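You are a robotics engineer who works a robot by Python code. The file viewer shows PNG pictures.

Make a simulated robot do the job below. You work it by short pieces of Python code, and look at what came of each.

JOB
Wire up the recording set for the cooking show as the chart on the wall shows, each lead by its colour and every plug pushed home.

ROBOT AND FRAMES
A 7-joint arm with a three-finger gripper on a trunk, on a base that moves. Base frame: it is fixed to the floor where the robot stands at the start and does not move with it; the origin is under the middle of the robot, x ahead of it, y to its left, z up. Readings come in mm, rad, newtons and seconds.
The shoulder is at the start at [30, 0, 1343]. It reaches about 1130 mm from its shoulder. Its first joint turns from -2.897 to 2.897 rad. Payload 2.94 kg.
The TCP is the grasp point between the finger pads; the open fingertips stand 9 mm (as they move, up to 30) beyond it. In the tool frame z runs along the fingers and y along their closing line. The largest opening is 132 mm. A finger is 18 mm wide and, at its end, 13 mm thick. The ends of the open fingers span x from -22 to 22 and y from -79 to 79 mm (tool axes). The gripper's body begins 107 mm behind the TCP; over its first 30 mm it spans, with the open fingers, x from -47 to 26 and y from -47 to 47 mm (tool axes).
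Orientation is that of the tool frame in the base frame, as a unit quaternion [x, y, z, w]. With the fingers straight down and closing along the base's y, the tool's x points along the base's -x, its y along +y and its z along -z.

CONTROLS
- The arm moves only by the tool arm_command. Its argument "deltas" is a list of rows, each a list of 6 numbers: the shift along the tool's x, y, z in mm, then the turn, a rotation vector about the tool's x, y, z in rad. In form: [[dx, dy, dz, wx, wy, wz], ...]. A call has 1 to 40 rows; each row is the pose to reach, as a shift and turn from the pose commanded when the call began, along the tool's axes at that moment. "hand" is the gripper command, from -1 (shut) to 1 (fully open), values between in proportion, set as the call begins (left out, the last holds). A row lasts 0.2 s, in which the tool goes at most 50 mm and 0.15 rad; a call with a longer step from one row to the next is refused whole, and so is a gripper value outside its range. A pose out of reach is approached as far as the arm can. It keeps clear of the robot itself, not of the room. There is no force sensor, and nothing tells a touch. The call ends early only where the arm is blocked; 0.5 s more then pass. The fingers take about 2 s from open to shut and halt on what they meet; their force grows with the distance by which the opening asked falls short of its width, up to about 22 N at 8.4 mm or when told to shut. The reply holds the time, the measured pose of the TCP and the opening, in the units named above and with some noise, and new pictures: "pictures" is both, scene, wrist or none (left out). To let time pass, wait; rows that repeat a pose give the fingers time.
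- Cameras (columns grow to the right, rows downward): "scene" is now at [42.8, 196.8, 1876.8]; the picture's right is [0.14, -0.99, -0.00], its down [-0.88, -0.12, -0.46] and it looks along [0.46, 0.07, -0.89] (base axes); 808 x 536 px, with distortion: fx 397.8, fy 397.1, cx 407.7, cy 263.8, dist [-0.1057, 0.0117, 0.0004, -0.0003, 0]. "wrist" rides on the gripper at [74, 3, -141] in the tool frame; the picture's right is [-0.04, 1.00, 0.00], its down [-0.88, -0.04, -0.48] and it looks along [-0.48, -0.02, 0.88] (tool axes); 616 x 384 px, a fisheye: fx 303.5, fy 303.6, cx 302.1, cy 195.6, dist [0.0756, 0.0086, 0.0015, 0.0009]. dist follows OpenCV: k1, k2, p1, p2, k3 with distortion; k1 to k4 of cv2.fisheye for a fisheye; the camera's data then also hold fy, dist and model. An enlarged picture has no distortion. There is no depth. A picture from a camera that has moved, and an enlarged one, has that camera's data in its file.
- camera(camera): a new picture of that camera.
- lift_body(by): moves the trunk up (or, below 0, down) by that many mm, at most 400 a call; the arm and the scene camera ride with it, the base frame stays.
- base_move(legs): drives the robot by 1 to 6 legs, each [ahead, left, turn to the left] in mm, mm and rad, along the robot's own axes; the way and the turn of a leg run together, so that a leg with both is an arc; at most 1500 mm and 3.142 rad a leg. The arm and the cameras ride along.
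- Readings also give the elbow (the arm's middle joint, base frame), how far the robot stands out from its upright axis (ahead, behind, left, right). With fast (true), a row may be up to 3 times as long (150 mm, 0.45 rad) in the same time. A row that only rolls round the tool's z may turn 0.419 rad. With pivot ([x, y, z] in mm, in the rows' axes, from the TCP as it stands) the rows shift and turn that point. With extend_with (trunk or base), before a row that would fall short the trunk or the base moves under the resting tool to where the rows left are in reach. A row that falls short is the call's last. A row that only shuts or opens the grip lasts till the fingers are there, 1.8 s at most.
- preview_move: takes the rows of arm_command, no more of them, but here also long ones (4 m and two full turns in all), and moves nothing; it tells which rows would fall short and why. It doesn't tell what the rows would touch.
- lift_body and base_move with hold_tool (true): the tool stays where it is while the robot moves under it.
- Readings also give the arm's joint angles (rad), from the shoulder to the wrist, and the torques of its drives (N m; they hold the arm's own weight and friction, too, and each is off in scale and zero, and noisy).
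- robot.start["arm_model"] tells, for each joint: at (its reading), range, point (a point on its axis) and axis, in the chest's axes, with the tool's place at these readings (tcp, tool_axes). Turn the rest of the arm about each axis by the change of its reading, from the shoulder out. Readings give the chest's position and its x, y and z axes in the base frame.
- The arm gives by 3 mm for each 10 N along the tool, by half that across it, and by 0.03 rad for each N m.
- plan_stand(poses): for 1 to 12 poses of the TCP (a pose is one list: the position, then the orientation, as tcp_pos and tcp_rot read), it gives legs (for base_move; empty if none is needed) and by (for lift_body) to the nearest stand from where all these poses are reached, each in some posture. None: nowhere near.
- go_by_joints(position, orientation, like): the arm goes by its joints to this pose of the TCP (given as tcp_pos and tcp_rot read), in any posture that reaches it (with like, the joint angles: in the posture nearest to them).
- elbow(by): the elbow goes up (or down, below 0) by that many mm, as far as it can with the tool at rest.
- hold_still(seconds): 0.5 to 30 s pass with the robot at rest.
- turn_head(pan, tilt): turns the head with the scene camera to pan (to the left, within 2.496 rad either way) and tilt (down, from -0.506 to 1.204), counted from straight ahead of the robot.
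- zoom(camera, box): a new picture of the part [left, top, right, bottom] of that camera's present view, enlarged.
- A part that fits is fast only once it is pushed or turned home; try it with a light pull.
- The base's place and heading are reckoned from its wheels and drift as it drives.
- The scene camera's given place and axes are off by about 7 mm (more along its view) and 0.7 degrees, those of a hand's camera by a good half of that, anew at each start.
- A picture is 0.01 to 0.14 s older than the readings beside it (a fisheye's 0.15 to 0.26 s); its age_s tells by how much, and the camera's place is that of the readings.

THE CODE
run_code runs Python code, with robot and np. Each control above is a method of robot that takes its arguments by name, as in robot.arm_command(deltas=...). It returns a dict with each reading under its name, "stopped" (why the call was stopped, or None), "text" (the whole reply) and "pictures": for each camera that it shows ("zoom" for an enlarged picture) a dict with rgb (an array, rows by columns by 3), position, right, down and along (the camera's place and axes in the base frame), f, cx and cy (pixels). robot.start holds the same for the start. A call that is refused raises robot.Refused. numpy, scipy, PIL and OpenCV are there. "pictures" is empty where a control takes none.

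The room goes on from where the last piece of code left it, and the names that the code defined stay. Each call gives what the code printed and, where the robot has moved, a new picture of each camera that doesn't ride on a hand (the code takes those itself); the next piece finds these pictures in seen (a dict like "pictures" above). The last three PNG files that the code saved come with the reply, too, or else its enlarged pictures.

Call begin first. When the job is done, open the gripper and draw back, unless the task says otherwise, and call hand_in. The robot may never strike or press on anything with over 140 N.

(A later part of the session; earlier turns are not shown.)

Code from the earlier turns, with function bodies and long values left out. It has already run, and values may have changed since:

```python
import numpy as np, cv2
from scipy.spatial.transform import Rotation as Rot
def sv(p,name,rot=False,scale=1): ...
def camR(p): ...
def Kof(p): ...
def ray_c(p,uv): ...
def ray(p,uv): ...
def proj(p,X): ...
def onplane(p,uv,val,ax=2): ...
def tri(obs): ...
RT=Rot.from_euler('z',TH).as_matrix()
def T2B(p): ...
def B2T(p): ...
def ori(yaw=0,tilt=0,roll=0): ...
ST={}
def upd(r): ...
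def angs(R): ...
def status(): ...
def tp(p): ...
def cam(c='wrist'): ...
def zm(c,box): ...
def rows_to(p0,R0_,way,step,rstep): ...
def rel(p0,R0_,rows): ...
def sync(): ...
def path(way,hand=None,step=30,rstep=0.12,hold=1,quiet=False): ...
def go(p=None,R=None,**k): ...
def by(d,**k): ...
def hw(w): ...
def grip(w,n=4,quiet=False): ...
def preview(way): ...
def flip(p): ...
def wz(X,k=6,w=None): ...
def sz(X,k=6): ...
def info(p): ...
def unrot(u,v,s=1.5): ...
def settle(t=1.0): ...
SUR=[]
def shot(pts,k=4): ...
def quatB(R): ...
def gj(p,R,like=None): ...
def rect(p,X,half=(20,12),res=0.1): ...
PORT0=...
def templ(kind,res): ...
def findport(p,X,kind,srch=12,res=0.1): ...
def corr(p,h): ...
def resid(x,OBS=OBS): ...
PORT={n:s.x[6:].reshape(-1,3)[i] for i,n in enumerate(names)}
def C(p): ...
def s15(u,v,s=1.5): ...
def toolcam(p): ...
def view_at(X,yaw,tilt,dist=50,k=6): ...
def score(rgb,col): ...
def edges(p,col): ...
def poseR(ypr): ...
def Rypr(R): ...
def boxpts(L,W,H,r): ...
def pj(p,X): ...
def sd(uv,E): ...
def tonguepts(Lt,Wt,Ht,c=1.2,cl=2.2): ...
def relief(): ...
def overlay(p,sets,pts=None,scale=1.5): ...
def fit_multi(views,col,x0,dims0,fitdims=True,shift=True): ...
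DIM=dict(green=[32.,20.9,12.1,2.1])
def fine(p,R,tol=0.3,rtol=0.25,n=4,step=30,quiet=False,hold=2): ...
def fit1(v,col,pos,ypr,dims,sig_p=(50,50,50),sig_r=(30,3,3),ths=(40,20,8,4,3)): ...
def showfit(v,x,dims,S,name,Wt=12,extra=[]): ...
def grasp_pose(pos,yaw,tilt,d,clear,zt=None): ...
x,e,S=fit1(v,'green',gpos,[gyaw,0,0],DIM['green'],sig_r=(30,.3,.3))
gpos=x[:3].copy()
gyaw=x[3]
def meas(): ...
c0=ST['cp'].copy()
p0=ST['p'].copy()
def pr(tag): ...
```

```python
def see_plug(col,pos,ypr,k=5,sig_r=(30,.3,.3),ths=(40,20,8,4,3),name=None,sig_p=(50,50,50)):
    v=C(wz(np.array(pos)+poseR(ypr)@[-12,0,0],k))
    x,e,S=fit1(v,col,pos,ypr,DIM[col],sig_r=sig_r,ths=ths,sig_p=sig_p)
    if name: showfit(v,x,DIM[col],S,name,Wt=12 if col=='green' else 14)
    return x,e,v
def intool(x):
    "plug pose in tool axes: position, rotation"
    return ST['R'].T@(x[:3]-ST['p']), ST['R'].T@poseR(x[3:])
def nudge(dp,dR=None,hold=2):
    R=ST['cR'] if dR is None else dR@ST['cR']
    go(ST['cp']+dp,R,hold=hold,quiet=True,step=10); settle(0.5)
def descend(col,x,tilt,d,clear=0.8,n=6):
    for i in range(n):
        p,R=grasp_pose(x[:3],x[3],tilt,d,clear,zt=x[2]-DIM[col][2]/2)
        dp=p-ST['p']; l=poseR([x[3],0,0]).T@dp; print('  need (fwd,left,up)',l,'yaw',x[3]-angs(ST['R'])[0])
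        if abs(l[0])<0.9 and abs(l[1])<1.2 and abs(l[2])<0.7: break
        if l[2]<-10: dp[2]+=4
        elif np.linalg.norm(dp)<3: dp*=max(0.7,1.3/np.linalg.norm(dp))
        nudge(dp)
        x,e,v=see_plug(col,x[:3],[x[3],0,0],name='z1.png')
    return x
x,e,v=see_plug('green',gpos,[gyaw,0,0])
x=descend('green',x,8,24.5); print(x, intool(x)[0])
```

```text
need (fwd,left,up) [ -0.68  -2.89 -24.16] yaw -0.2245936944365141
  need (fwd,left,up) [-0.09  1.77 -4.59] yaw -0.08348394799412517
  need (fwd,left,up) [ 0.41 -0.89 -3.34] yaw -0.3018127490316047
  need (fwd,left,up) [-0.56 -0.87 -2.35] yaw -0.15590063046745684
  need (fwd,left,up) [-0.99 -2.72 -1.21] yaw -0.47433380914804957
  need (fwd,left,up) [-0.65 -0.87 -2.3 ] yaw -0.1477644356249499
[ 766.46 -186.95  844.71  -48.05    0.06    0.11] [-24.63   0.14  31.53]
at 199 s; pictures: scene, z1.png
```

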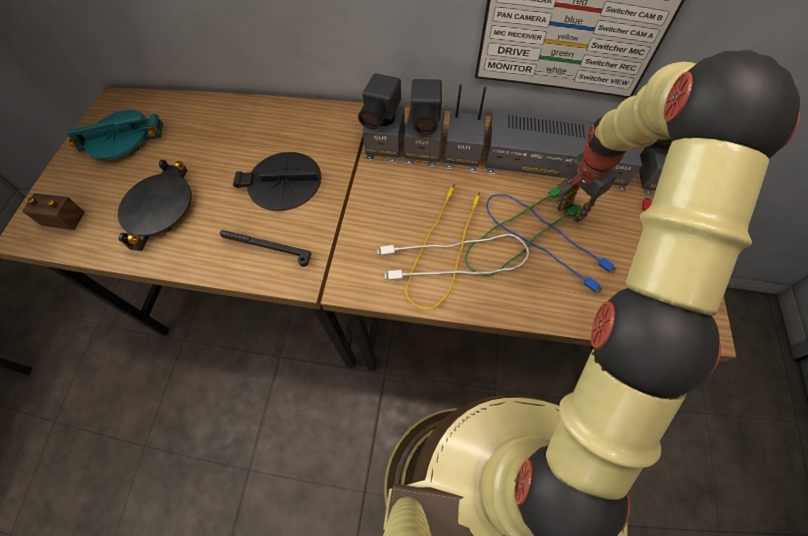

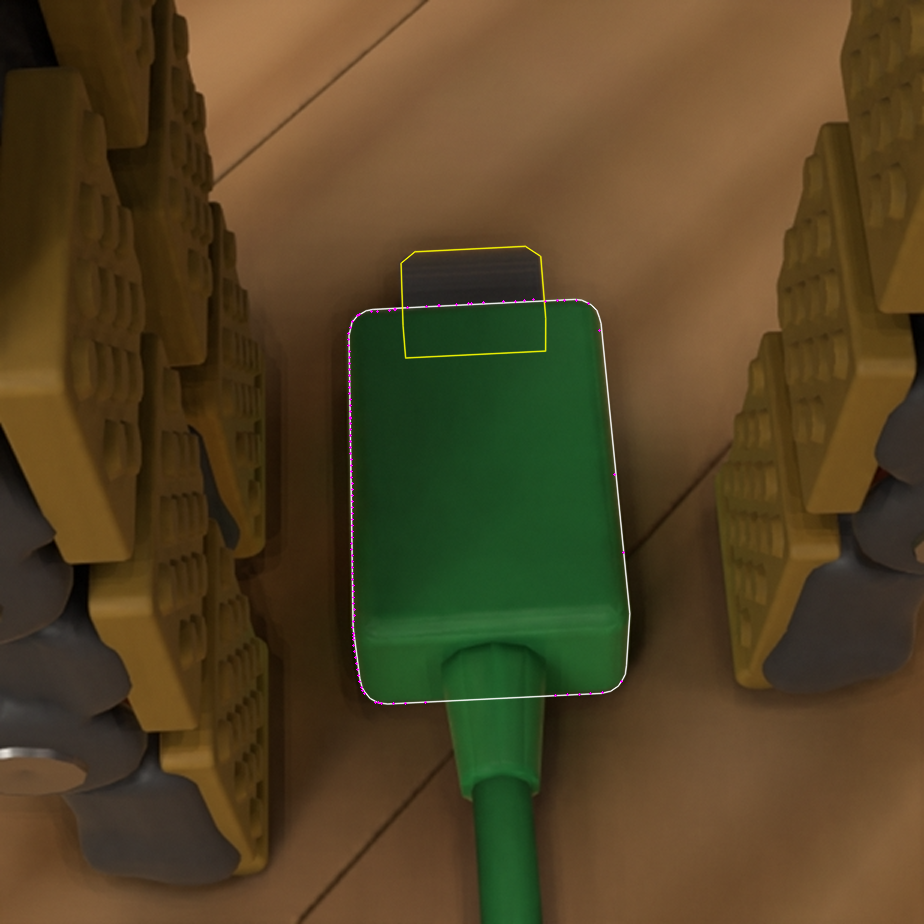

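```python
print(ST['cp']-ST['p'],ST['r']['joint torques'],angs(ST['R']),ST['r']['width'])
zft=toolcam(v)
for n,uv,xx in [('B tip',(258,873),22),('T tip',(742,686),9),('A',(255,555),-4)]: print(n,onplane(zft,s15(*uv),xx,0))
def gap(x):
    p,R=grasp_pose(x[:3],x[3],8,24.5,0,zt=x[2]-6.05); return poseR([x[3],0,0]).T@(ST['p']-p)
print(gap(x))
for i in range(5):
    nudge(np.array([0,0,2.5])); x,e,v=see_plug('green',x[:3],[x[3],0,0],name='z1.png')
    print(ST['cp']-ST['p'],gap(x),ST['r']['joint torques'],angs(ST['R']))
```

```text
[-1.97 -2.93 -7.71] [2.87, -31.0, -14.51, -4.75, -0.52, 0.89, -0.13] [-47.79   7.99   1.  ] 36.6
B tip [22.   21.97 34.04]
T tip [  9.   -19.79  28.81]
A [-4.   21.85 27.77]
[-0.4  -0.75  3.25]
[-1.75 -2.87 -5.41] [-0.41 -1.3   2.67] [1.93, -34.33, -15.69, -4.8, -0.42, 1.13, -0.11] [-48.05   8.17   0.83]
[-1.66 -2.89 -3.21] [-0.08 -0.96  4.33] [2.09, -39.75, -19.03, -6.94, -0.43, 1.11, -0.08] [-47.97   8.39   0.53]
[-0.1   0.04  0.59] [ 0.25 -2.72  2.74] [1.32, -43.05, -22.25, -11.1, -0.27, 0.14, 0.03] [-47.85   8.12   0.2 ]
[0.71 0.48 0.89] [-0.59 -4.39  4.65] [0.76, -46.71, -24.68, -12.86, -0.08, -0.38, 0.07] [-47.76   8.12  -0.17]
[ 1.7  -1.58  1.89] [-3.36 -3.96  5.03] [0.63, -46.89, -24.62, -12.69, -0.06, -0.4, 0.08] [-47.76   8.12  -0.17]
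at 205 s; pictures: scene, z1.png
```

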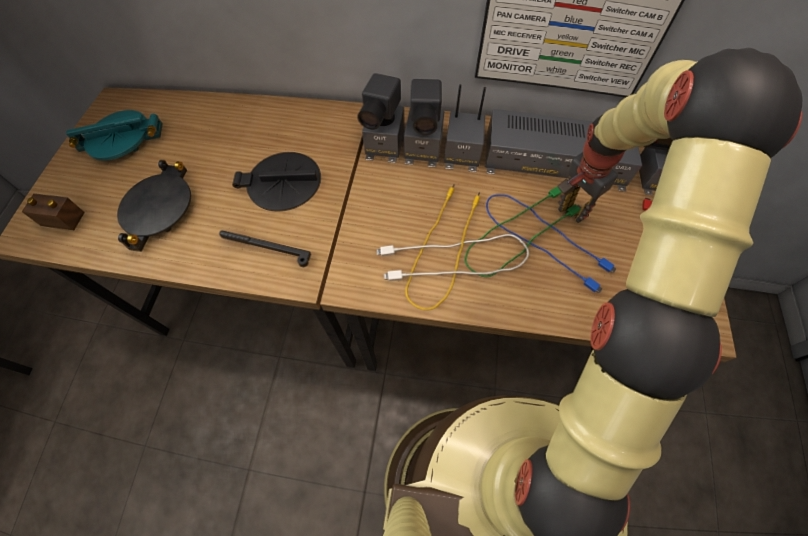

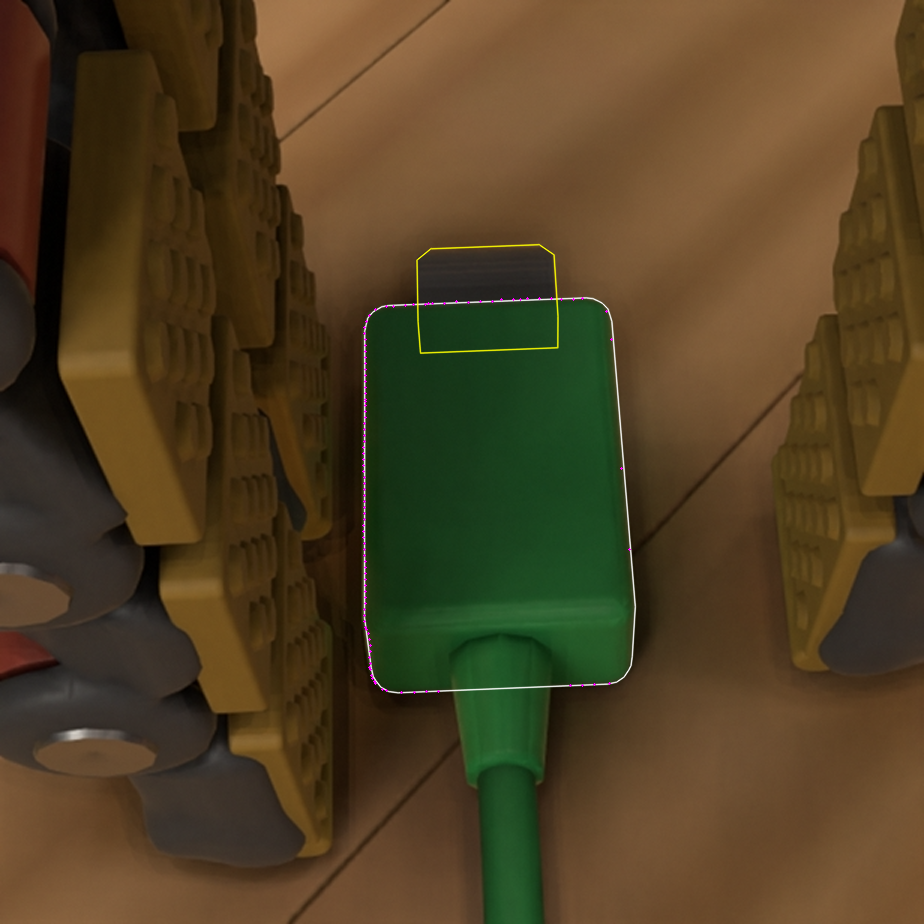

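```python
AM=robot.start['arm_model']
def fk(q):
    R=np.eye(3); t=np.zeros(3); ax=[]; pt=[]
    for i in range(7):
        a=np.array(AM['axis'][i]); a=a/np.linalg.norm(a); c=np.array(AM['point'][i])
        ax.append(R@a); pt.append(R@c+t)
        Ri=Rot.from_rotvec(a*(q[i]-AM['at'][i])).as_matrix()
        t=R@(c-Ri@c)+t; R=R@Ri
    return R@np.array(AM['tcp'])+t, R@np.array(AM['tool_axes']).T, np.array(ax), np.array(pt)
def Jt(r,off=28):
    p,R,ax,pt=fk(r['joint angles']); p=p+R[:,2]*off; Cx=np.array(r['chest axes']).T
    return (np.cross(ax,p-pt)/1000)@Cx.T@RT
def tq(n=2):
    T=[ST['r']['joint torques']]
    for i in range(n-1): T.append(settle(0.5)['joint torques'])
    return np.mean(T,0)
Wq=1/np.array([.35,.45,.35,.25,.08,.08,.05])
def tare(n=3): ST['t0']=tq(n)
def force(n=2):
    "force of the surroundings on the fingertips, table frame"
    d=tq(n)-ST['t0']; return -np.linalg.lstsq(Jt(ST['r'])*Wq[:,None],d*Wq,rcond=None)[0]
tare(4)
print('check earlier press',-np.linalg.lstsq(Jt(ST['r'])*Wq[:,None],(np.array([2.87,-31.0,-14.51,-4.75,-0.52,0.89,-0.13])-ST['t0'])*Wq,rcond=None)[0])
for i in range(3): settle(.5); print(force())
nudge(poseR([x[3],0,0])@np.array([2.0,3.0,0])); x,e,v=see_plug('green',x[:3],[x[3],0,0]); print(gap(x),force())
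grip(28,n=3)
for i in range(3):
    g=gap(x); nudge(poseR([x[3],0,0])@np.array([-g[0]*.5,-g[1]*.5,-1.3])); x,e,v=see_plug('green',x[:3],[x[3],0,0],name='z1.png'); F=force(); print(gap(x),F)
    if F[2]>2 or gap(x)[2]<2: break
```

```text
check earlier press [ 2.18  4.17 21.36]
[0.01 0.04 0.08]
[ 0.04 -0.06  0.05]
[ 0.   -0.03  0.01]
[0.64 0.79 5.07] [ 0.01 -0.   -0.24]
p [ 747.31 -166.4   875.1 ] yaw,tilt,roll [-47.76   8.12  -0.17] w 27.6 q [0.157, 0.747, -0.01, 1.726, -0.168, 0.572, 0.812] stop None t 212.0
[ 0.65 -0.92  6.28] [ 0.15  0.01 -0.51]
[1.07 0.82 3.64] [ 0.11  0.12 -0.33]
[0.37 1.61 3.03] [0.31 0.32 2.36]
at 217 s; pictures: scene, z1.png
```

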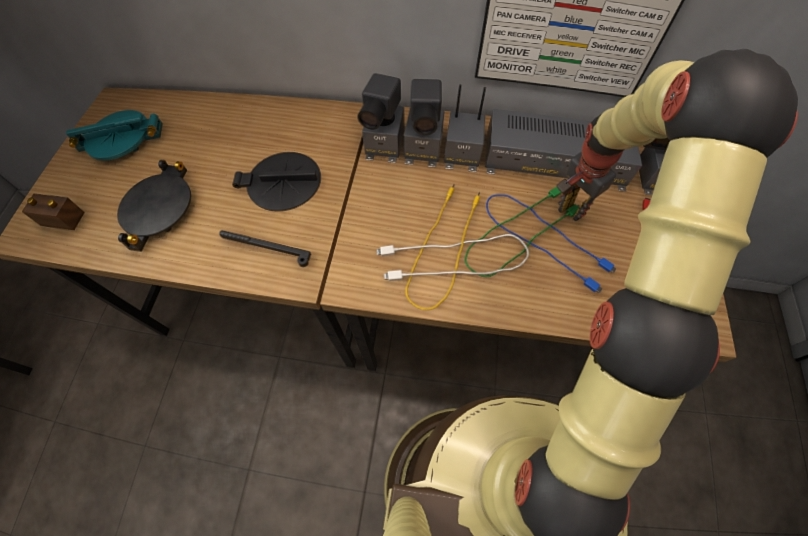

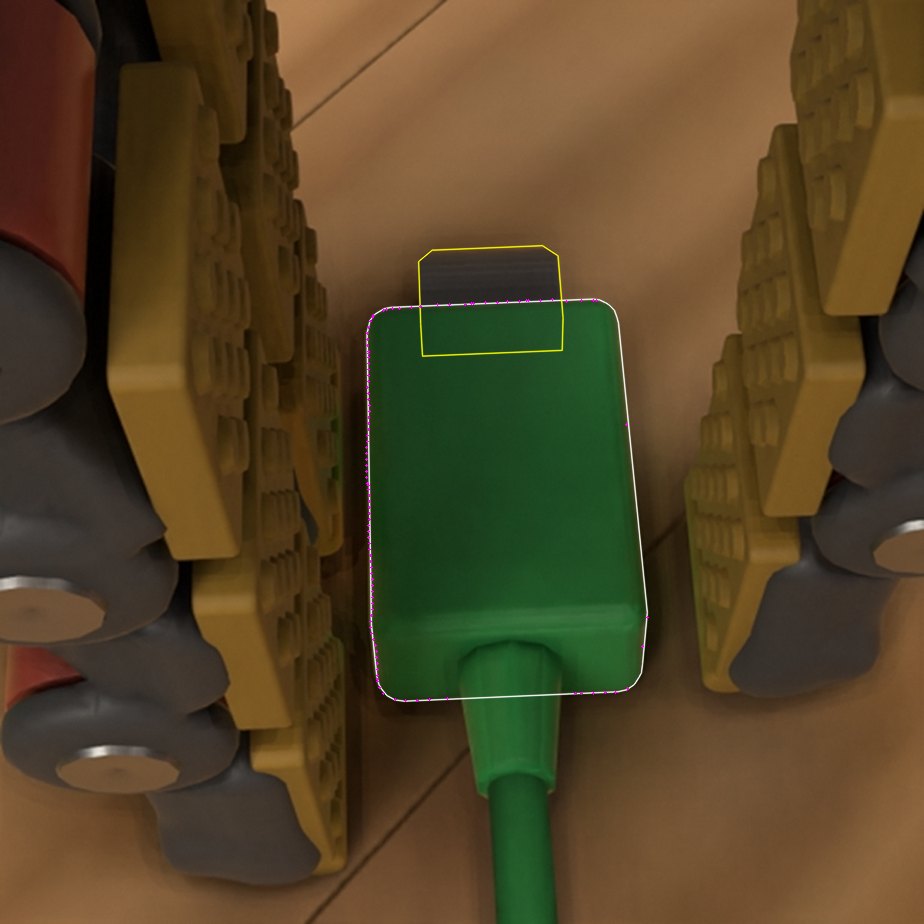

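```python
print(intool(x)[0])
grip(0,n=5); settle(.5); print(force())
x,e,v=see_plug('green',x[:3],[x[3],0,0],sig_r=(30,5,3),name='z1.png'); print(x,e,intool(x)[0])
by([0,0,30],step=8,hold=2); settle(.5)
x,e,v=see_plug('green',x[:3]+[0,0,30],x[3:],sig_r=(30,5,3),name='z2.png'); print(x,e,intool(x)[0])
sv(sz(x[:3]),'z3.png')
```

```text
[-23.9   -1.56  31.2 ]
p [ 748.06 -165.75  872.  ] yaw,tilt,roll [-47.76   8.01  -0.2 ] w 21.3 q [0.157, 0.75, -0.007, 1.726, -0.164, 0.565, 0.81] stop None t 219.1
[0.15 0.31 0.67]
[ 764.95 -188.53  844.99  -48.      0.5     0.22] 0.8135594073822994 [-24.18  -2.72  30.69]
p [ 747.07 -166.55  900.4 ] yaw,tilt,roll [-47.76   8.01  -0.2 ] w 21.3 q [0.157, 0.712, -0.019, 1.73, -0.154, 0.613, 0.796] stop None t 221.7
[ 766.63 -188.35  872.96  -48.15    0.04    0.04] 0.7082230081838905 [-25.18  -0.07  31.26]
at 222 s; pictures: scene, z1.png, z2.png, z3.png
```

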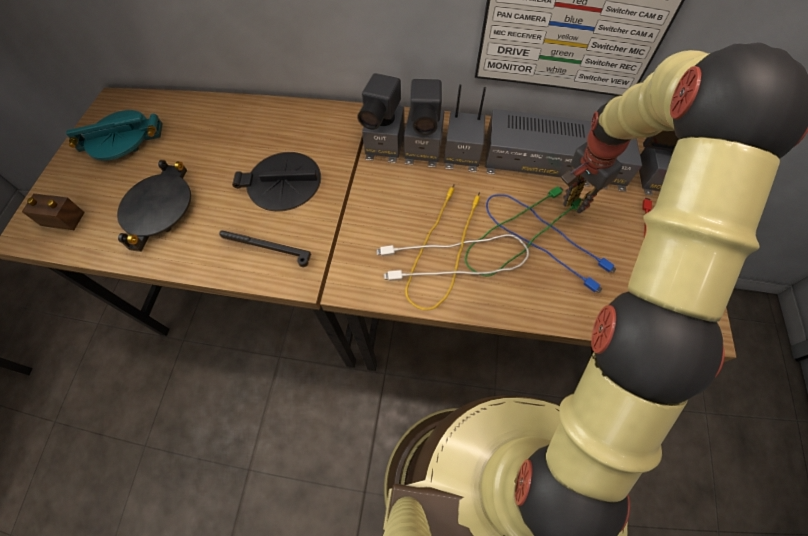

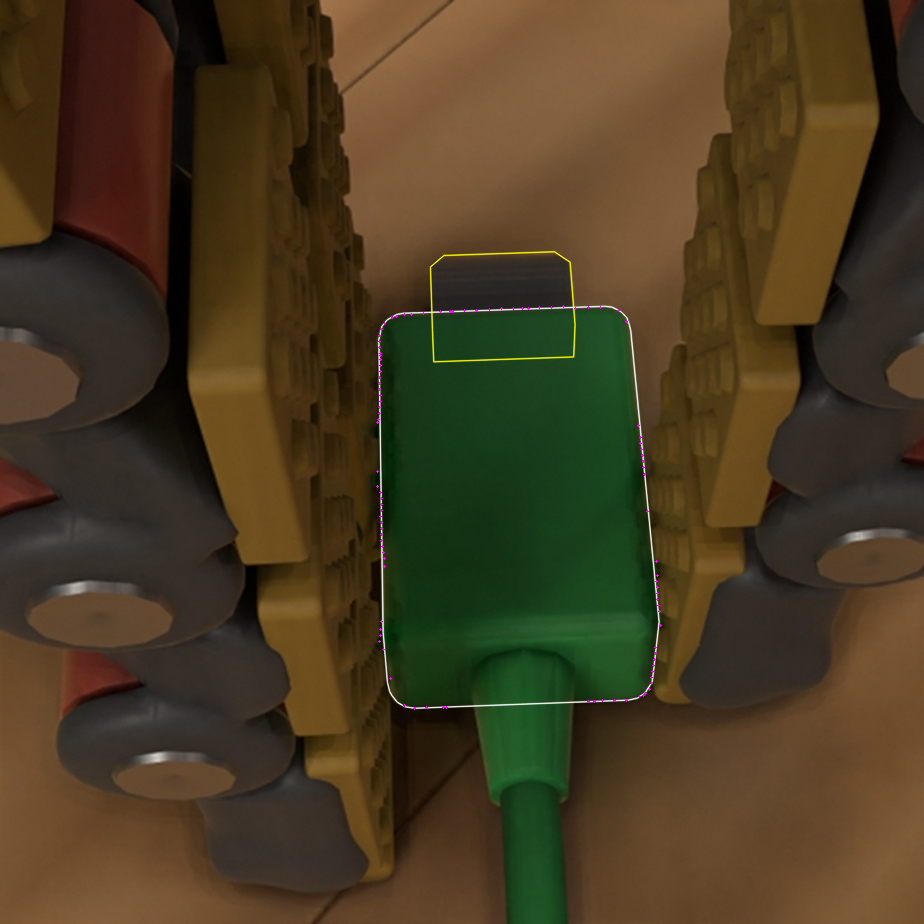

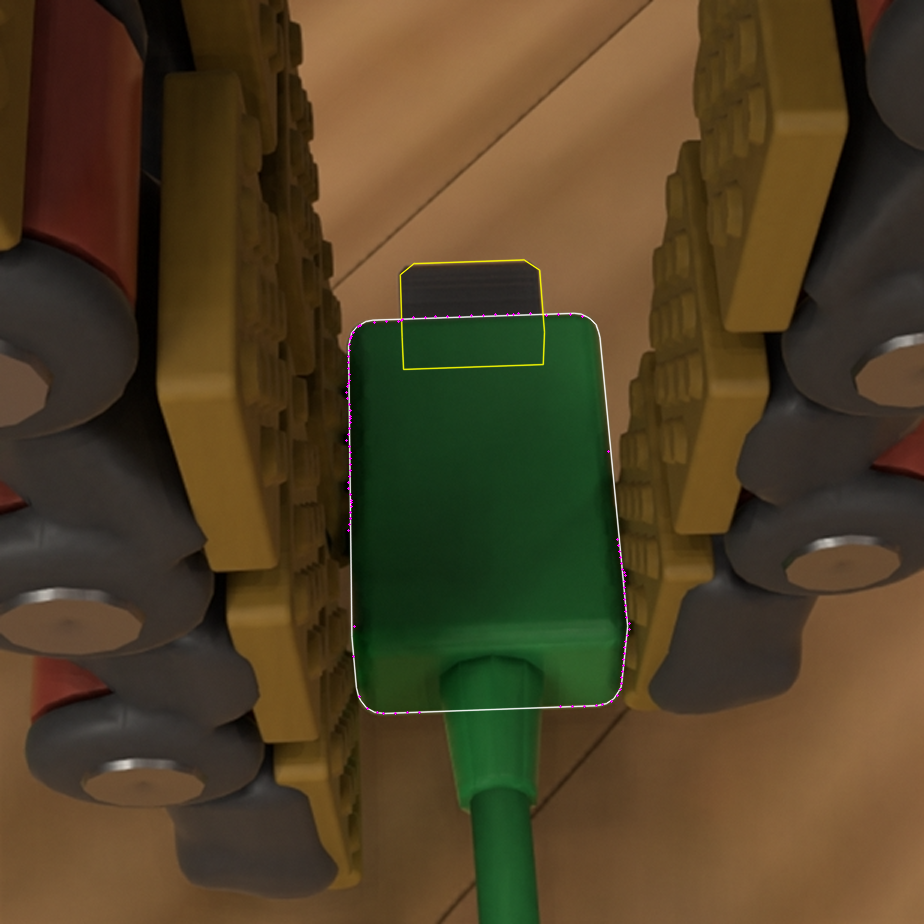

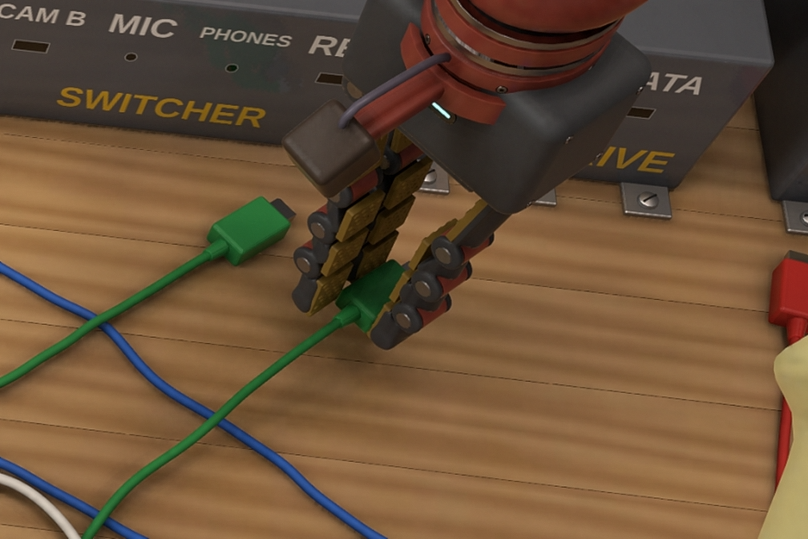

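```python
seenv=set()
for z in SUR:
    if z['view'] in seenv: continue
    seenv.add(z['view']); print(z['view'],z['tR'].T@(z['position']-z['tp']),(z['tR'].T@z['along'])*100,(z['tR'].T@z['right'])*100, z['f'],z['cx'],z['cy'])
for i in range(4):
    settle(.5); x,e,v=see_plug('green',x[:3],x[3:],sig_r=(30,5,3)); print(intool(x)[0],ST['R'].T@(v['position']-ST['p']),camR(v).T@(x[:3]-v['position']),v['f'],v['cx'],v['cy'])
    nudge(np.array([0,0,2.]))
    x[2]+=2
sv(np.zeros((8,8,3),np.uint8),'n.png')
```

```text
17.0 [  74.19    2.61 -140.72] [-47.74  -2.06  87.85] [  4.37 -99.9    0.04] 1169.4 321.0 157.2
19.7 [  73.86    2.45 -140.7 ] [-47.67  -1.98  87.88] [  4.14 -99.91   0.  ] 1169.4 315.8 154.60000000000002
22.2 [  74.02    1.55 -141.2 ] [-47.57  -2.21  87.93] [  4.48 -99.9   -0.09] 1169.4 316.3 155.39999999999998
26.0 [  74.23    2.2  -140.23] [-47.37  -1.93  88.05] [  4.3  -99.91   0.13] 1180.5 322.5 359.7
28.8 [  75.1     1.9  -139.35] [-47.67  -2.19  87.88] [  4.33 -99.91  -0.13] 1042.1 -142.79999999999995 350.2
31.9 [  73.65    1.9  -140.74] [-47.44  -2.11  88.  ] [  4.45 -99.9    0.01] 1183.5 314.8 338.1
39.3 [  74.43    2.78 -142.2 ] [-47.41  -2.12  88.02] [  4.24 -99.91  -0.13] 1179.4 314.8 376.2
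53.1 [  74.4     4.1  -140.63] [-47.65  -2.05  87.9 ] [  4.28 -99.9   -0.02] 1154.7 334.5 540.4
55.8 [  74.34    2.56 -140.16] [-47.47  -2.01  88.  ] [  4.2  -99.91  -0.03] 1154.7 292.7 546.3
59.1 [  75.5     2.85 -141.02] [-47.61  -1.89  87.93] [  4.21 -99.91   0.14] 1081.4 590.0 649.5
62.9 [  74.23    0.07 -141.83] [-47.72  -1.8   87.86] [  4.02 -99.92   0.14] 1090.8 650.3 467.5
67.4 [  72.94    2.81 -141.44] [-47.44  -2.15  88.  ] [  4.36 -99.9   -0.08] 1102.1 609.8 517.5
72.0 [  74.05    2.46 -141.72] [-47.37  -2.06  88.04] [  4.45 -99.9    0.05] 1044.5 573.1 802.1
74.9 [  73.54    2.81 -142.38] [-47.17  -2.07  88.15] [  4.28 -99.91  -0.05] 1002.7 778.2 479.7
78.2 [  74.26    1.38 -141.1 ] [-47.5   -2.    87.98] [  4.23 -99.91   0.01] 1399.8 688.3 478.2
[-25.36  -0.04  31.46] [  69.07    4.69 -134.09] [  1.64  -4.65 190.59] 1492.2 313.9 266.2
[-25.61  -0.49  30.56] [  68.42    4.45 -135.  ] [  1.7   -4.61 190.4 ] 1492.2 319.8 264.8
[-23.89   0.04  30.83] [  70.49    4.87 -134.6 ] [  1.65  -4.59 190.46] 1492.2 311.9 268.2
[-24.67  -0.06  32.45] [  69.62    4.63 -133.46] [  1.64  -4.62 190.82] 1490.6 316.8 260.9
at 229 s; pictures: scene, n.png
```

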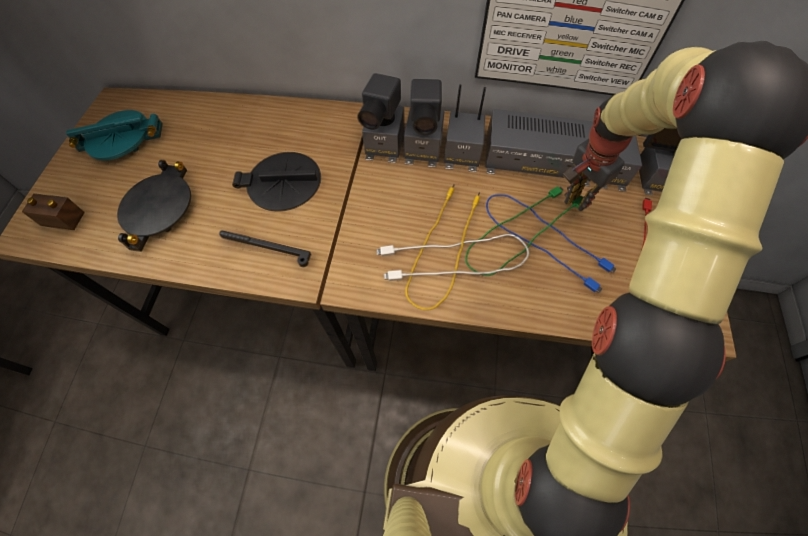

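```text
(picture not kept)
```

```python
seenv={}
for z in SUR: seenv.setdefault(z['view'],z)
CTp=np.mean([z['tR'].T@(C(z)['position']-z['tp']) for z in seenv.values()],0)
CTR=Rot.from_matrix([z['tR'].T@camR(C(z)) for z in seenv.values()]).mean().as_matrix()
W0p=np.mean([z['tR'].T@(z['position']-z['tp']) for z in seenv.values()],0); W0R=Rot.from_matrix([z['tR'].T@camR(z) for z in seenv.values()]).mean().as_matrix()
print(CTp,CTR)
WT=dict(position=W0p,right=-W0R[:,0],down=-W0R[:,1],along=W0R[:,2],f=303.5,fy=303.6,cx=302.1,cy=195.6,dist=[0.0756,0.0086,0.0015,0.0009],model='fisheye')
def tz(Xt,k=5):
    "enlarged wrist picture round a tool-frame point; camera given in the tool frame; ['wp'],['wR'] = tool pose by the camera's given pose"
    z=wz(np.array(Xt,float),k,WT); c=C(z); q=dict(z)
    q['wR']=camR(c)@CTR.T; q['wp']=c['position']-q['wR']@CTp
    q['position']=CTp.copy(); q['right'],q['down'],q['along']=CTR.T; return q
def inworld(v,p,R):
    q=dict(v); q['position']=p+R@CTp; q['right'],q['down'],q['along']=(R@CTR).T; return q
RL=ori(0,0)   # level frame: fits are made in tool axes turned so that x is forward, z up
def held(col,x0,k=5,name=None,ths=(30,12,5,3),sig_r=(5,5,2),sig_p=(10,10,10)):
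    "plug pose in the 'upright tool frame' (tool at origin with ori(0,0))"
    v=inworld(tz(RL.T@(x0[:3]+poseR(x0[3:])@[-10,0,0]),k),np.zeros(3),RL)
    x,e,S=fit1(v,col,x0[:3],x0[3:],DIM[col],sig_r=sig_r,ths=ths,sig_p=sig_p)
    if name: showfit(v,x,DIM[col],S,name,Wt=12 if col=='green' else 14)
    return x,e
H,e=held('green',np.array([24.8,0,-31,0,-8,0.])); print(H,e)
def tool_for(H,pos,ypr=(0,0,0)):
    "tool pose that puts the held plug's front centre at pos with the attitude ypr"
    R=poseR(ypr)@poseR(H[3:]).T@RL
    return np.array(pos,float)-R@RL.T@H[:3],R
FY=0.19  # yaw of the devices' fronts
def offs():
    return ST['cp']-ST['p'], ST['cR']@ST['R'].T
p,R=tool_for(H,PORT['DATA']+[-9-15,0,0],(FY,0,0)); print(p,angs(R),offs()[0])
pm,Rm=tool_for(H,[805,-250,895],(-20,0,0))
path([(pm,Rm),(p,R)],step=15,hold=2); settle(.5)
H,e=held('green',H,k=4,name='z1.png'); print(H,e)
```

```text
[  70.3     4.06 -134.56] [[ 0.04  0.88 -0.47]
 [-1.    0.04 -0.02]
 [ 0.01  0.47  0.88]]
[ 24.35  -0.63 -31.52  -0.01  -7.05   0.56] 0.9827344353641282
[ 812.52 -290.87  916.72] [ 0.2   7.05 -0.57] [-0.07 -1.76  1.29]
p [ 810.56 -291.59  913.5 ] yaw,tilt,roll [ 0.25  6.99 -0.42] w 21.3 q [0.351, 0.887, -0.075, 1.415, 0.052, 0.792, -0.393] stop None t 232.0
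[ 24.01  -0.67 -31.26  -0.29  -8.8    0.37] 0.6113765277191548
at 232 s; pictures: scene, z1.png
```

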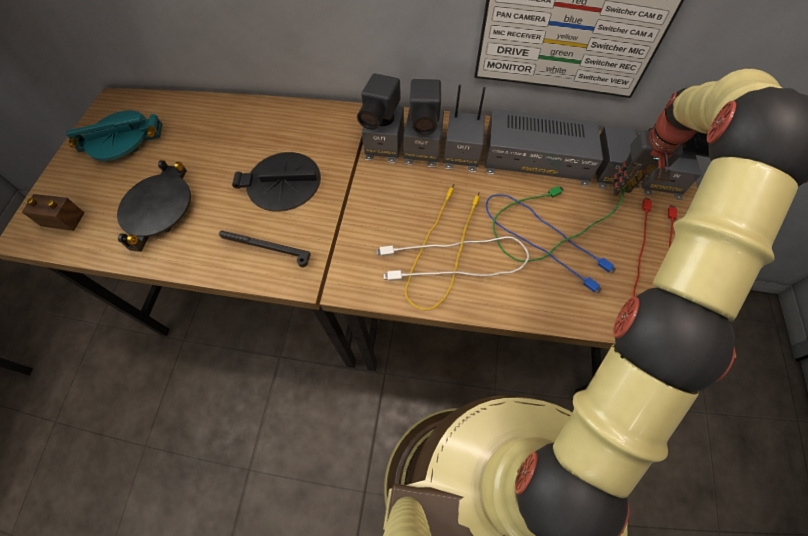

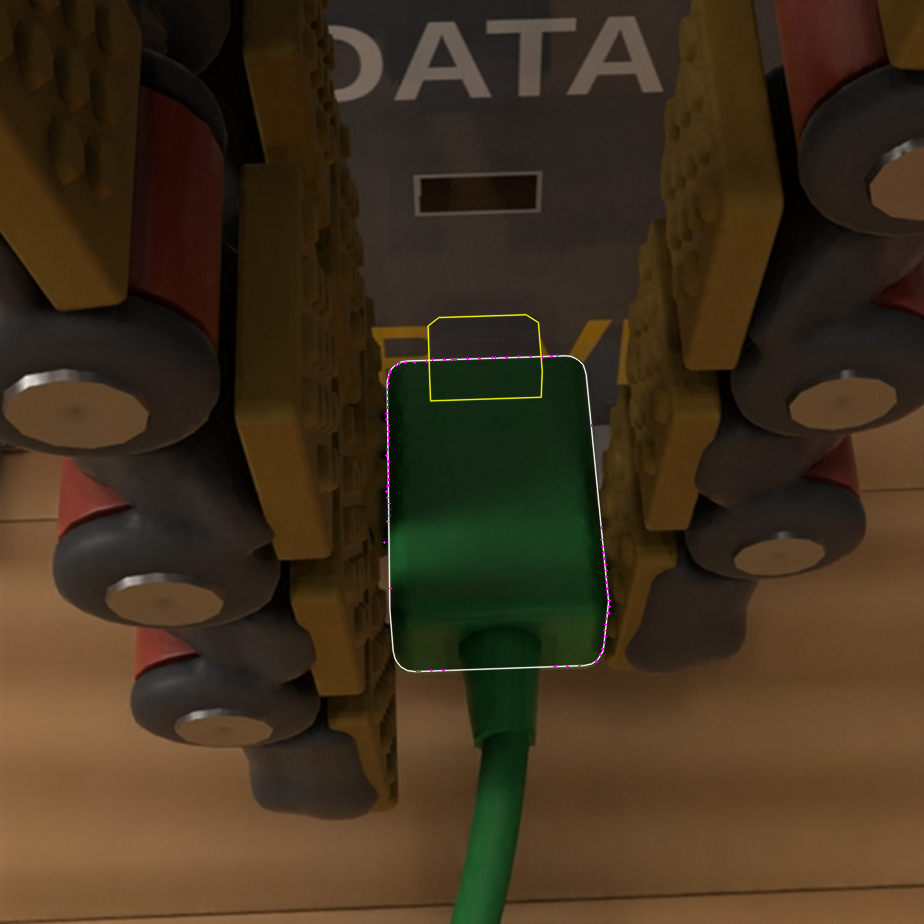

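```python
H=np.array([24.2,-0.65,-31.3,-0.15,-8,0.3])
def tipw(p,R,H,L=9): return p+R@RL.T@(H[:3]+poseR(H[3:])@[L,0,0])
LOG=[]
def look(port,H,k=5,name=None,L=9):
    "one picture: where the port's ray lies relative to the plug's tip"
    tt=RL.T@(H[:3]+poseR(H[3:])@[L+2,0,2]); v=tz(tt,k)
    Rw=Rot.from_matrix([ST['R'],v['wR']]).mean().as_matrix(); pw=(ST['p']+v['wp'])/2
    q=inworld(v,pw,Rw); uv,s_,P=findport(q,PORT[port],PORT0[port][1],5)
    tip=tipw(pw,Rw,H,L)
    o=dict(cp=ST['cp'].copy(),pw=pw,Rw=Rw,P=P,tip=tip,s=s_,uv=uv,v=v,q=q,ray=ray(q,uv),rc=ray_c(v,uv)[0],rd=ST['p'].copy(),cw=v['wp']); LOG.append(o)
    if name:
        R=Rw@RL.T@poseR(H[3:]); c=tipw(pw,Rw,H,0); im=overlay(q,[(tonguepts(9,12,4.5)@R.T+c,(255,255,0))] if PORT0[port][1]!='j' else [])
        cv2.drawMarker(im,tuple(np.round((uv+.5)*1.5-.5).astype(int)),(0,255,255),0,12); cv2.drawMarker(im,tuple(np.round((proj(q,tip)+.5)*1.5-.5).astype(int)),(255,0,255),0,12); sv(im,name)
    return o
def rep(o): print('cp',o['cp'],'read-cp',o['rd']-o['cp'],'cam-cp',o['cw']-o['cp'],'port-tip',o['P']-o['tip'],'s %.2f'%o['s'],'img',o['rc'][:2]/o['rc'][2]*190)
o=look('DATA',H); rep(o)
for d in [(0,.3,0)]*4+[(0,-.3,0)]*2+[(0,0,.5)]*4+[(0,0,-.5)]*1:
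    nudge(np.array(d)); o=look('DATA',H,name='z1.png'); rep(o)
```

```text
cp [ 812.52 -290.87  916.72] read-cp [-1.98 -0.82 -3.32] cam-cp [-2.08  0.8  -2.31] port-tip [17.24 -0.32  1.67] s 0.91 img [  0.88 -24.95]
cp [ 812.52 -290.57  916.72] read-cp [-0.07  1.54 -1.92] cam-cp [ 0.09  1.79 -3.47] port-tip [15.2  -1.41  2.99] s 0.94 img [  1.97 -24.41]
cp [ 812.52 -290.27  916.72] read-cp [ 0.03  1.22 -1.92] cam-cp [ 0.08  1.49 -3.47] port-tip [15.15 -1.37  3.08] s 0.94 img [  1.93 -24.44]
cp [ 812.52 -289.97  916.72] read-cp [-1.45  0.21 -0.82] cam-cp [-0.57  1.   -2.46] port-tip [16.22 -1.11  2.07] s 0.94 img [  1.66 -24.53]
cp [ 812.52 -289.67  916.72] read-cp [-2.81 -0.2  -2.22] cam-cp [-0.88  0.29 -2.33] port-tip [17.05 -2.02  1.3 ] s 0.92 img [  2.46 -24.63]
cp [ 812.52 -289.97  916.72] read-cp [-2.81  0.1  -2.22] cam-cp [-0.88  0.59 -2.33] port-tip [17.05 -2.03  1.31] s 0.92 img [  2.46 -24.64]
cp [ 812.52 -290.27  916.72] read-cp [-2.81  0.4  -2.22] cam-cp [-0.88  0.89 -2.33] port-tip [17.05 -2.02  1.33] s 0.93 img [  2.45 -24.65]
cp [ 812.52 -290.27  917.22] read-cp [-0.6   1.15 -2.72] cam-cp [-0.28  0.15 -2.91] port-tip [15.64 -0.87  2.73] s 0.95 img [  1.46 -24.54]
cp [ 812.52 -290.27  917.72] read-cp [-1.82 -0.22 -2.22] cam-cp [-1.83  0.63 -3.65] port-tip [17.01 -0.83  0.33] s 0.92 img [  1.36 -23.96]
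cp [ 812.52 -290.27  918.22] read-cp [-1.82 -0.22 -2.72] cam-cp [-1.85  0.53 -4.15] port-tip [17.02 -0.83  0.34] s 0.92 img [  1.35 -23.97]
cp [ 812.52 -290.27  918.72] read-cp [-1.82 -0.22 -3.22] cam-cp [-1.83  0.63 -4.65] port-tip [17.01 -0.83  0.3 ] s 0.92 img [  1.35 -23.94]
cp [ 812.52 -290.27  918.22] read-cp [-1.82 -0.22 -2.72] cam-cp [-1.85  0.53 -4.15] port-tip [17.02 -0.83  0.29] s 0.92 img [  1.35 -23.94]
at 246 s; pictures: scene, z1.png
```

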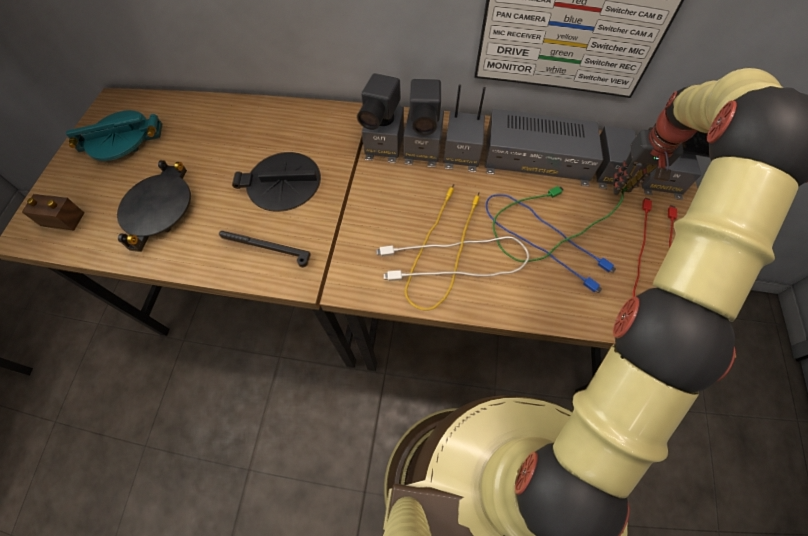

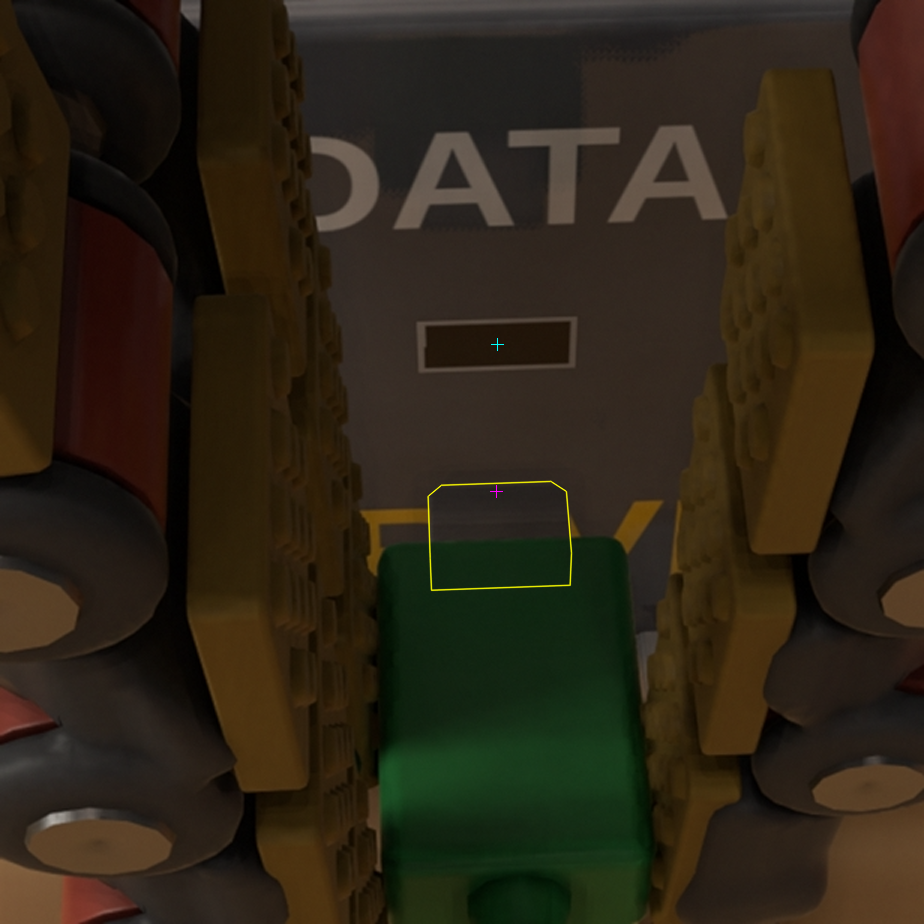

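```python
def est(n=8):
    "port minus tip for the last look, with the tool's u averaged over recent distinct readings"
    U=[];last=None
    for o in LOG[::-1]:
        key=tuple(np.round(o['rd'],0))
        if last is None or np.linalg.norm(o['rd']-last)>0.25: U.append(o['pw'][0]-o['cp'][0])
        last=o['rd']
        if len(U)>=n: break
    o=LOG[-1]; du=(o['cp'][0]+np.mean(U))*0.8+0.2*o['pw'][0]-o['pw'][0]
    d=o['P']-o['tip']; d=d-o['ray']*du/o['ray'][0]
    return d
def approach(port,H,gaps=(11,7,4,2.2),L=9,name='z1.png',zb=0.):
    for g in gaps:
        d=est(); nudge(np.array([d[0]-g,d[1]*.8,(d[2]+zb)*.8])); o=look(port,H,name=name,L=L); print('gap,left,up',est(),'s %.2f'%o['s'],angs(o['Rw']))
    for i in range(5):
        d=est()
        if abs(d[1])<0.45 and abs(d[2]+zb)<0.55: break
        nudge(np.array([(d[0]-gaps[-1])*.5,d[1]*.8,(d[2]+zb)*.8])); o=look(port,H,name=name,L=L); print(' fix',est(),'s %.2f'%o['s'])
    tare(3)
p,R=tool_for(H,PORT['DATA'],(FY,0,0)); print(angs(R),angs(ST['R']))
nudge(np.zeros(3),R@LOG[-1]['Rw'].T); look('DATA',H)
approach('DATA',H)
```

```text
[ 0.34  8.   -0.32] [ 0.25  6.99 -0.42]
gap,left,up [11.02 -0.17 -0.72] s 0.93 [ 0.26  7.88 -0.18]
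gap,left,up [ 6.99 -0.44  0.8 ] s 0.91 [ 0.26  7.9  -0.19]
gap,left,up [ 4.02 -0.09 -0.31] s 0.86 [ 0.17  7.88 -0.19]
gap,left,up [2.46 0.08 0.38] s 0.83 [ 0.25  7.89 -0.16]
at 253 s; pictures: scene, z1.png
```

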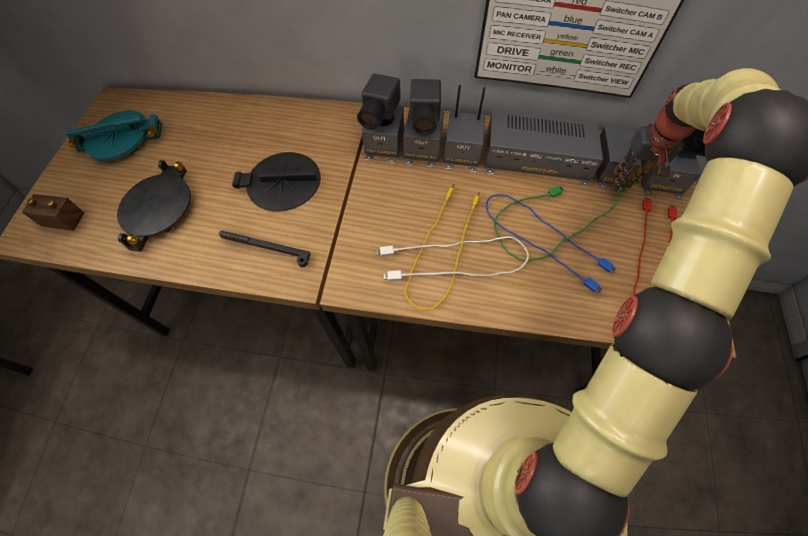

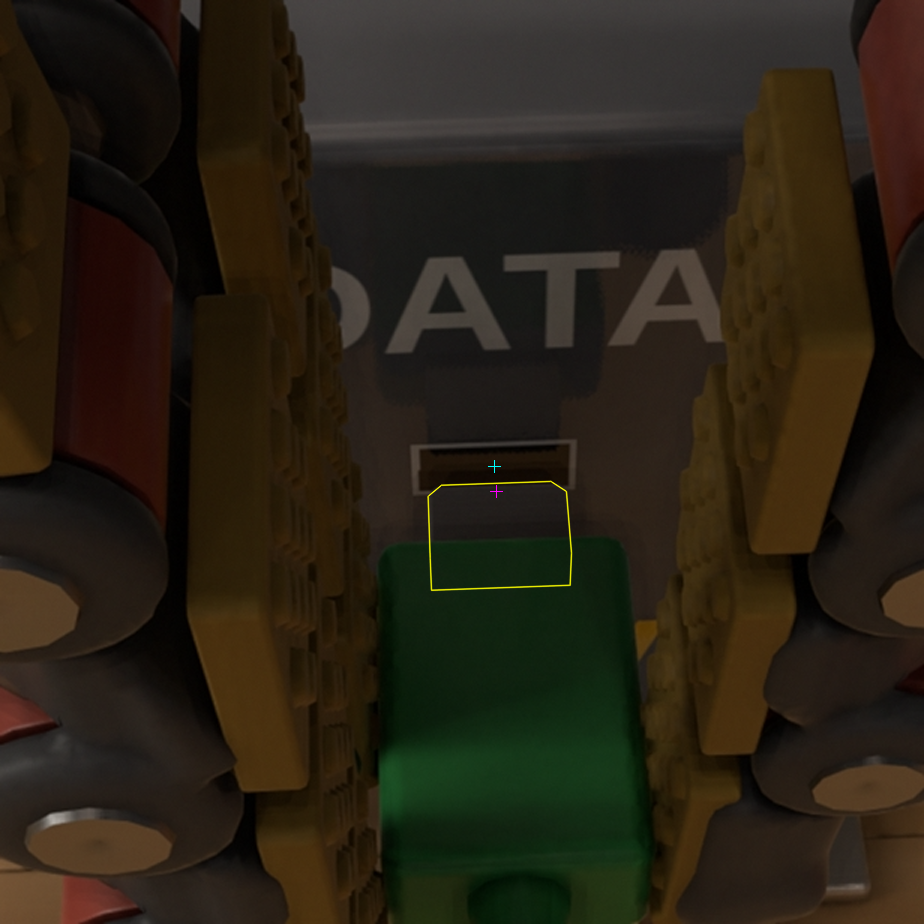

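```python
def push(n,step=1.3,fmax=8,comply=True):
    for i in range(n):
        F=ST.get('F',np.zeros(3)); d=np.array([step,0,0.])
        if comply:
            if abs(F[1])>2: d[1]=np.clip(F[1]*0.1,-.6,.6)
            if abs(F[2])>2.5: d[2]=np.clip(F[2]*0.15,-.6,.6)
        nudge(d); F=ST['F']=force(1); print('adv %.1f'%(ST['cp'][0]-ST['u0']),'F',F,'read-cp',ST['p']-ST['cp'],angs(ST['R']),'w',ST['r']['width'])
        if -F[0]>fmax: break
ST['u0']=ST['cp'][0]; ST['F']=np.zeros(3)
push(5)
o=look('DATA',H,name='z1.png'); print(o['P']-o['tip'],o['s'])
```

```text
adv 1.3 F [-0.05 -0.1  -0.08] read-cp [-0.81  0.4  -0.96] [ 0.27  7.82 -0.17] w 21.3
adv 2.6 F [-0.19 -0.04  0.06] read-cp [-0.83 -0.8  -1.56] [ 0.27  7.82 -0.17] w 21.3
adv 3.9 F [-2.37 -0.37  0.8 ] read-cp [-1.48  0.29 -1.86] [ 0.27  7.82 -0.17] w 21.3
adv 5.2 F [-4.02 -0.29 -0.07] read-cp [-1.31  0.48 -1.36] [ 0.15  7.83 -0.16] w 21.3
adv 6.5 F [-5.36 -0.5  -0.24] read-cp [-2.08  0.57 -1.26] [ 0.15  7.59 -0.25] w 21.3
[-2.62 -0.02 -0.1 ] 0.3839429020881653
at 259 s; pictures: scene, z1.png
```

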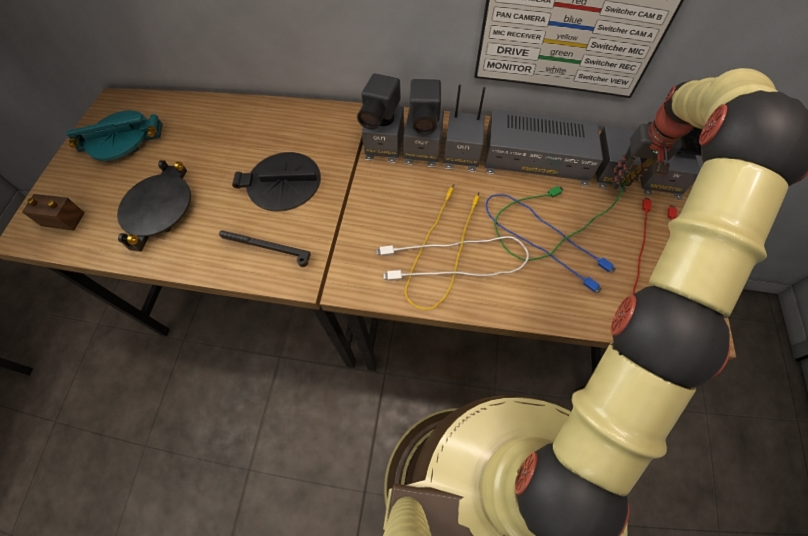

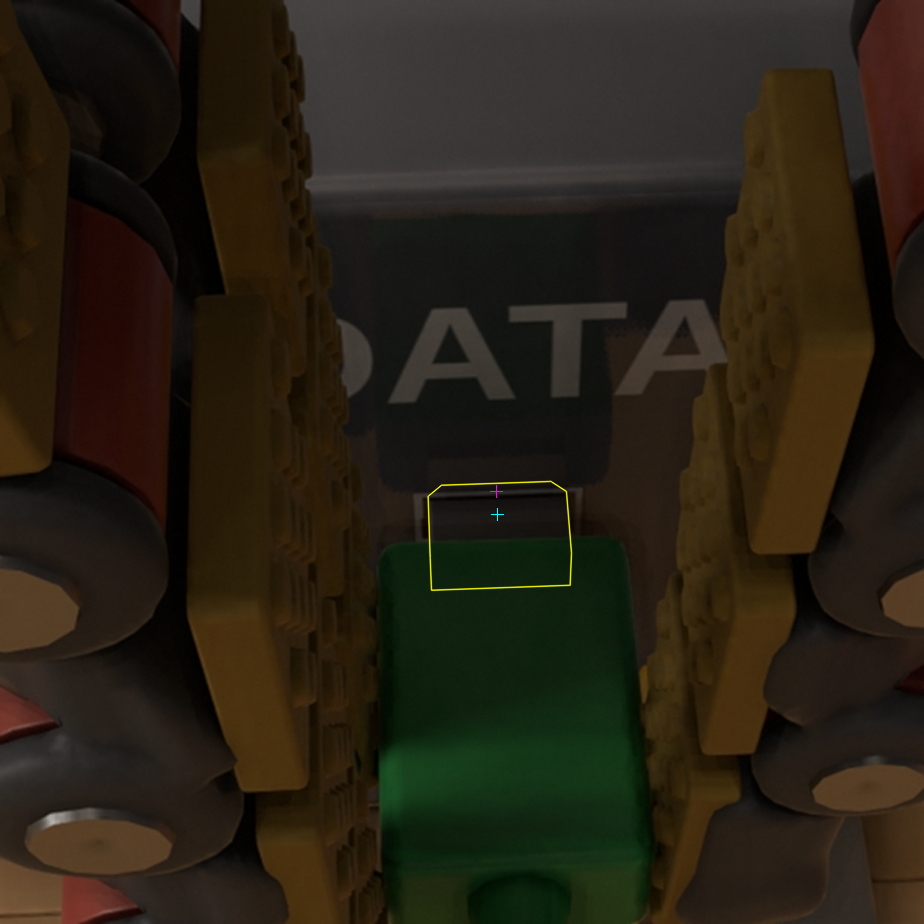

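```python
push(8,fmax=15)
o=look('DATA',H,name='z1.png'); H2,e=held('green',H); print(H2,e)
```

```text
adv 7.8 F [-6.76 -0.82  0.32] read-cp [-3.24  1.66 -1.76] [ 0.15  7.59 -0.25] w 21.3
adv 9.1 F [-8.23  0.77  1.17] read-cp [-4.15  1.58 -1.76] [ 0.27  7.48 -0.13] w 21.3
adv 10.4 F [-10.54   0.88   1.64] read-cp [-4.89 -0.08 -1.66] [ 0.38  7.48 -0.14] w 21.3
adv 11.7 F [-11.65   0.91   1.9 ] read-cp [-5.8  -0.16 -1.66] [ 0.38  7.48 -0.14] w 21.3
adv 13.0 F [-9.18 -1.25  1.01] read-cp [-4.4   1.91 -0.96] [ 0.15  7.47 -0.24] w 21.3
adv 14.3 F [-10.66  -1.53   1.31] read-cp [-4.53  0.22 -2.16] [ 0.15  7.36 -0.22] w 21.3
adv 15.6 F [-12.18  -0.03   1.61] read-cp [-4.78  0.81 -1.86] [ 0.27  7.24 -0.22] w 21.3
adv 16.9 F [-14.76   0.32   2.07] read-cp [-5.98  0.79 -1.76] [ 0.27  7.24 -0.22] w 21.3
[ 24.32  -0.74 -30.57  -0.25  -5.85  -0.5 ] 1.0418491811045922
at 269 s; pictures: scene, z1.png
```

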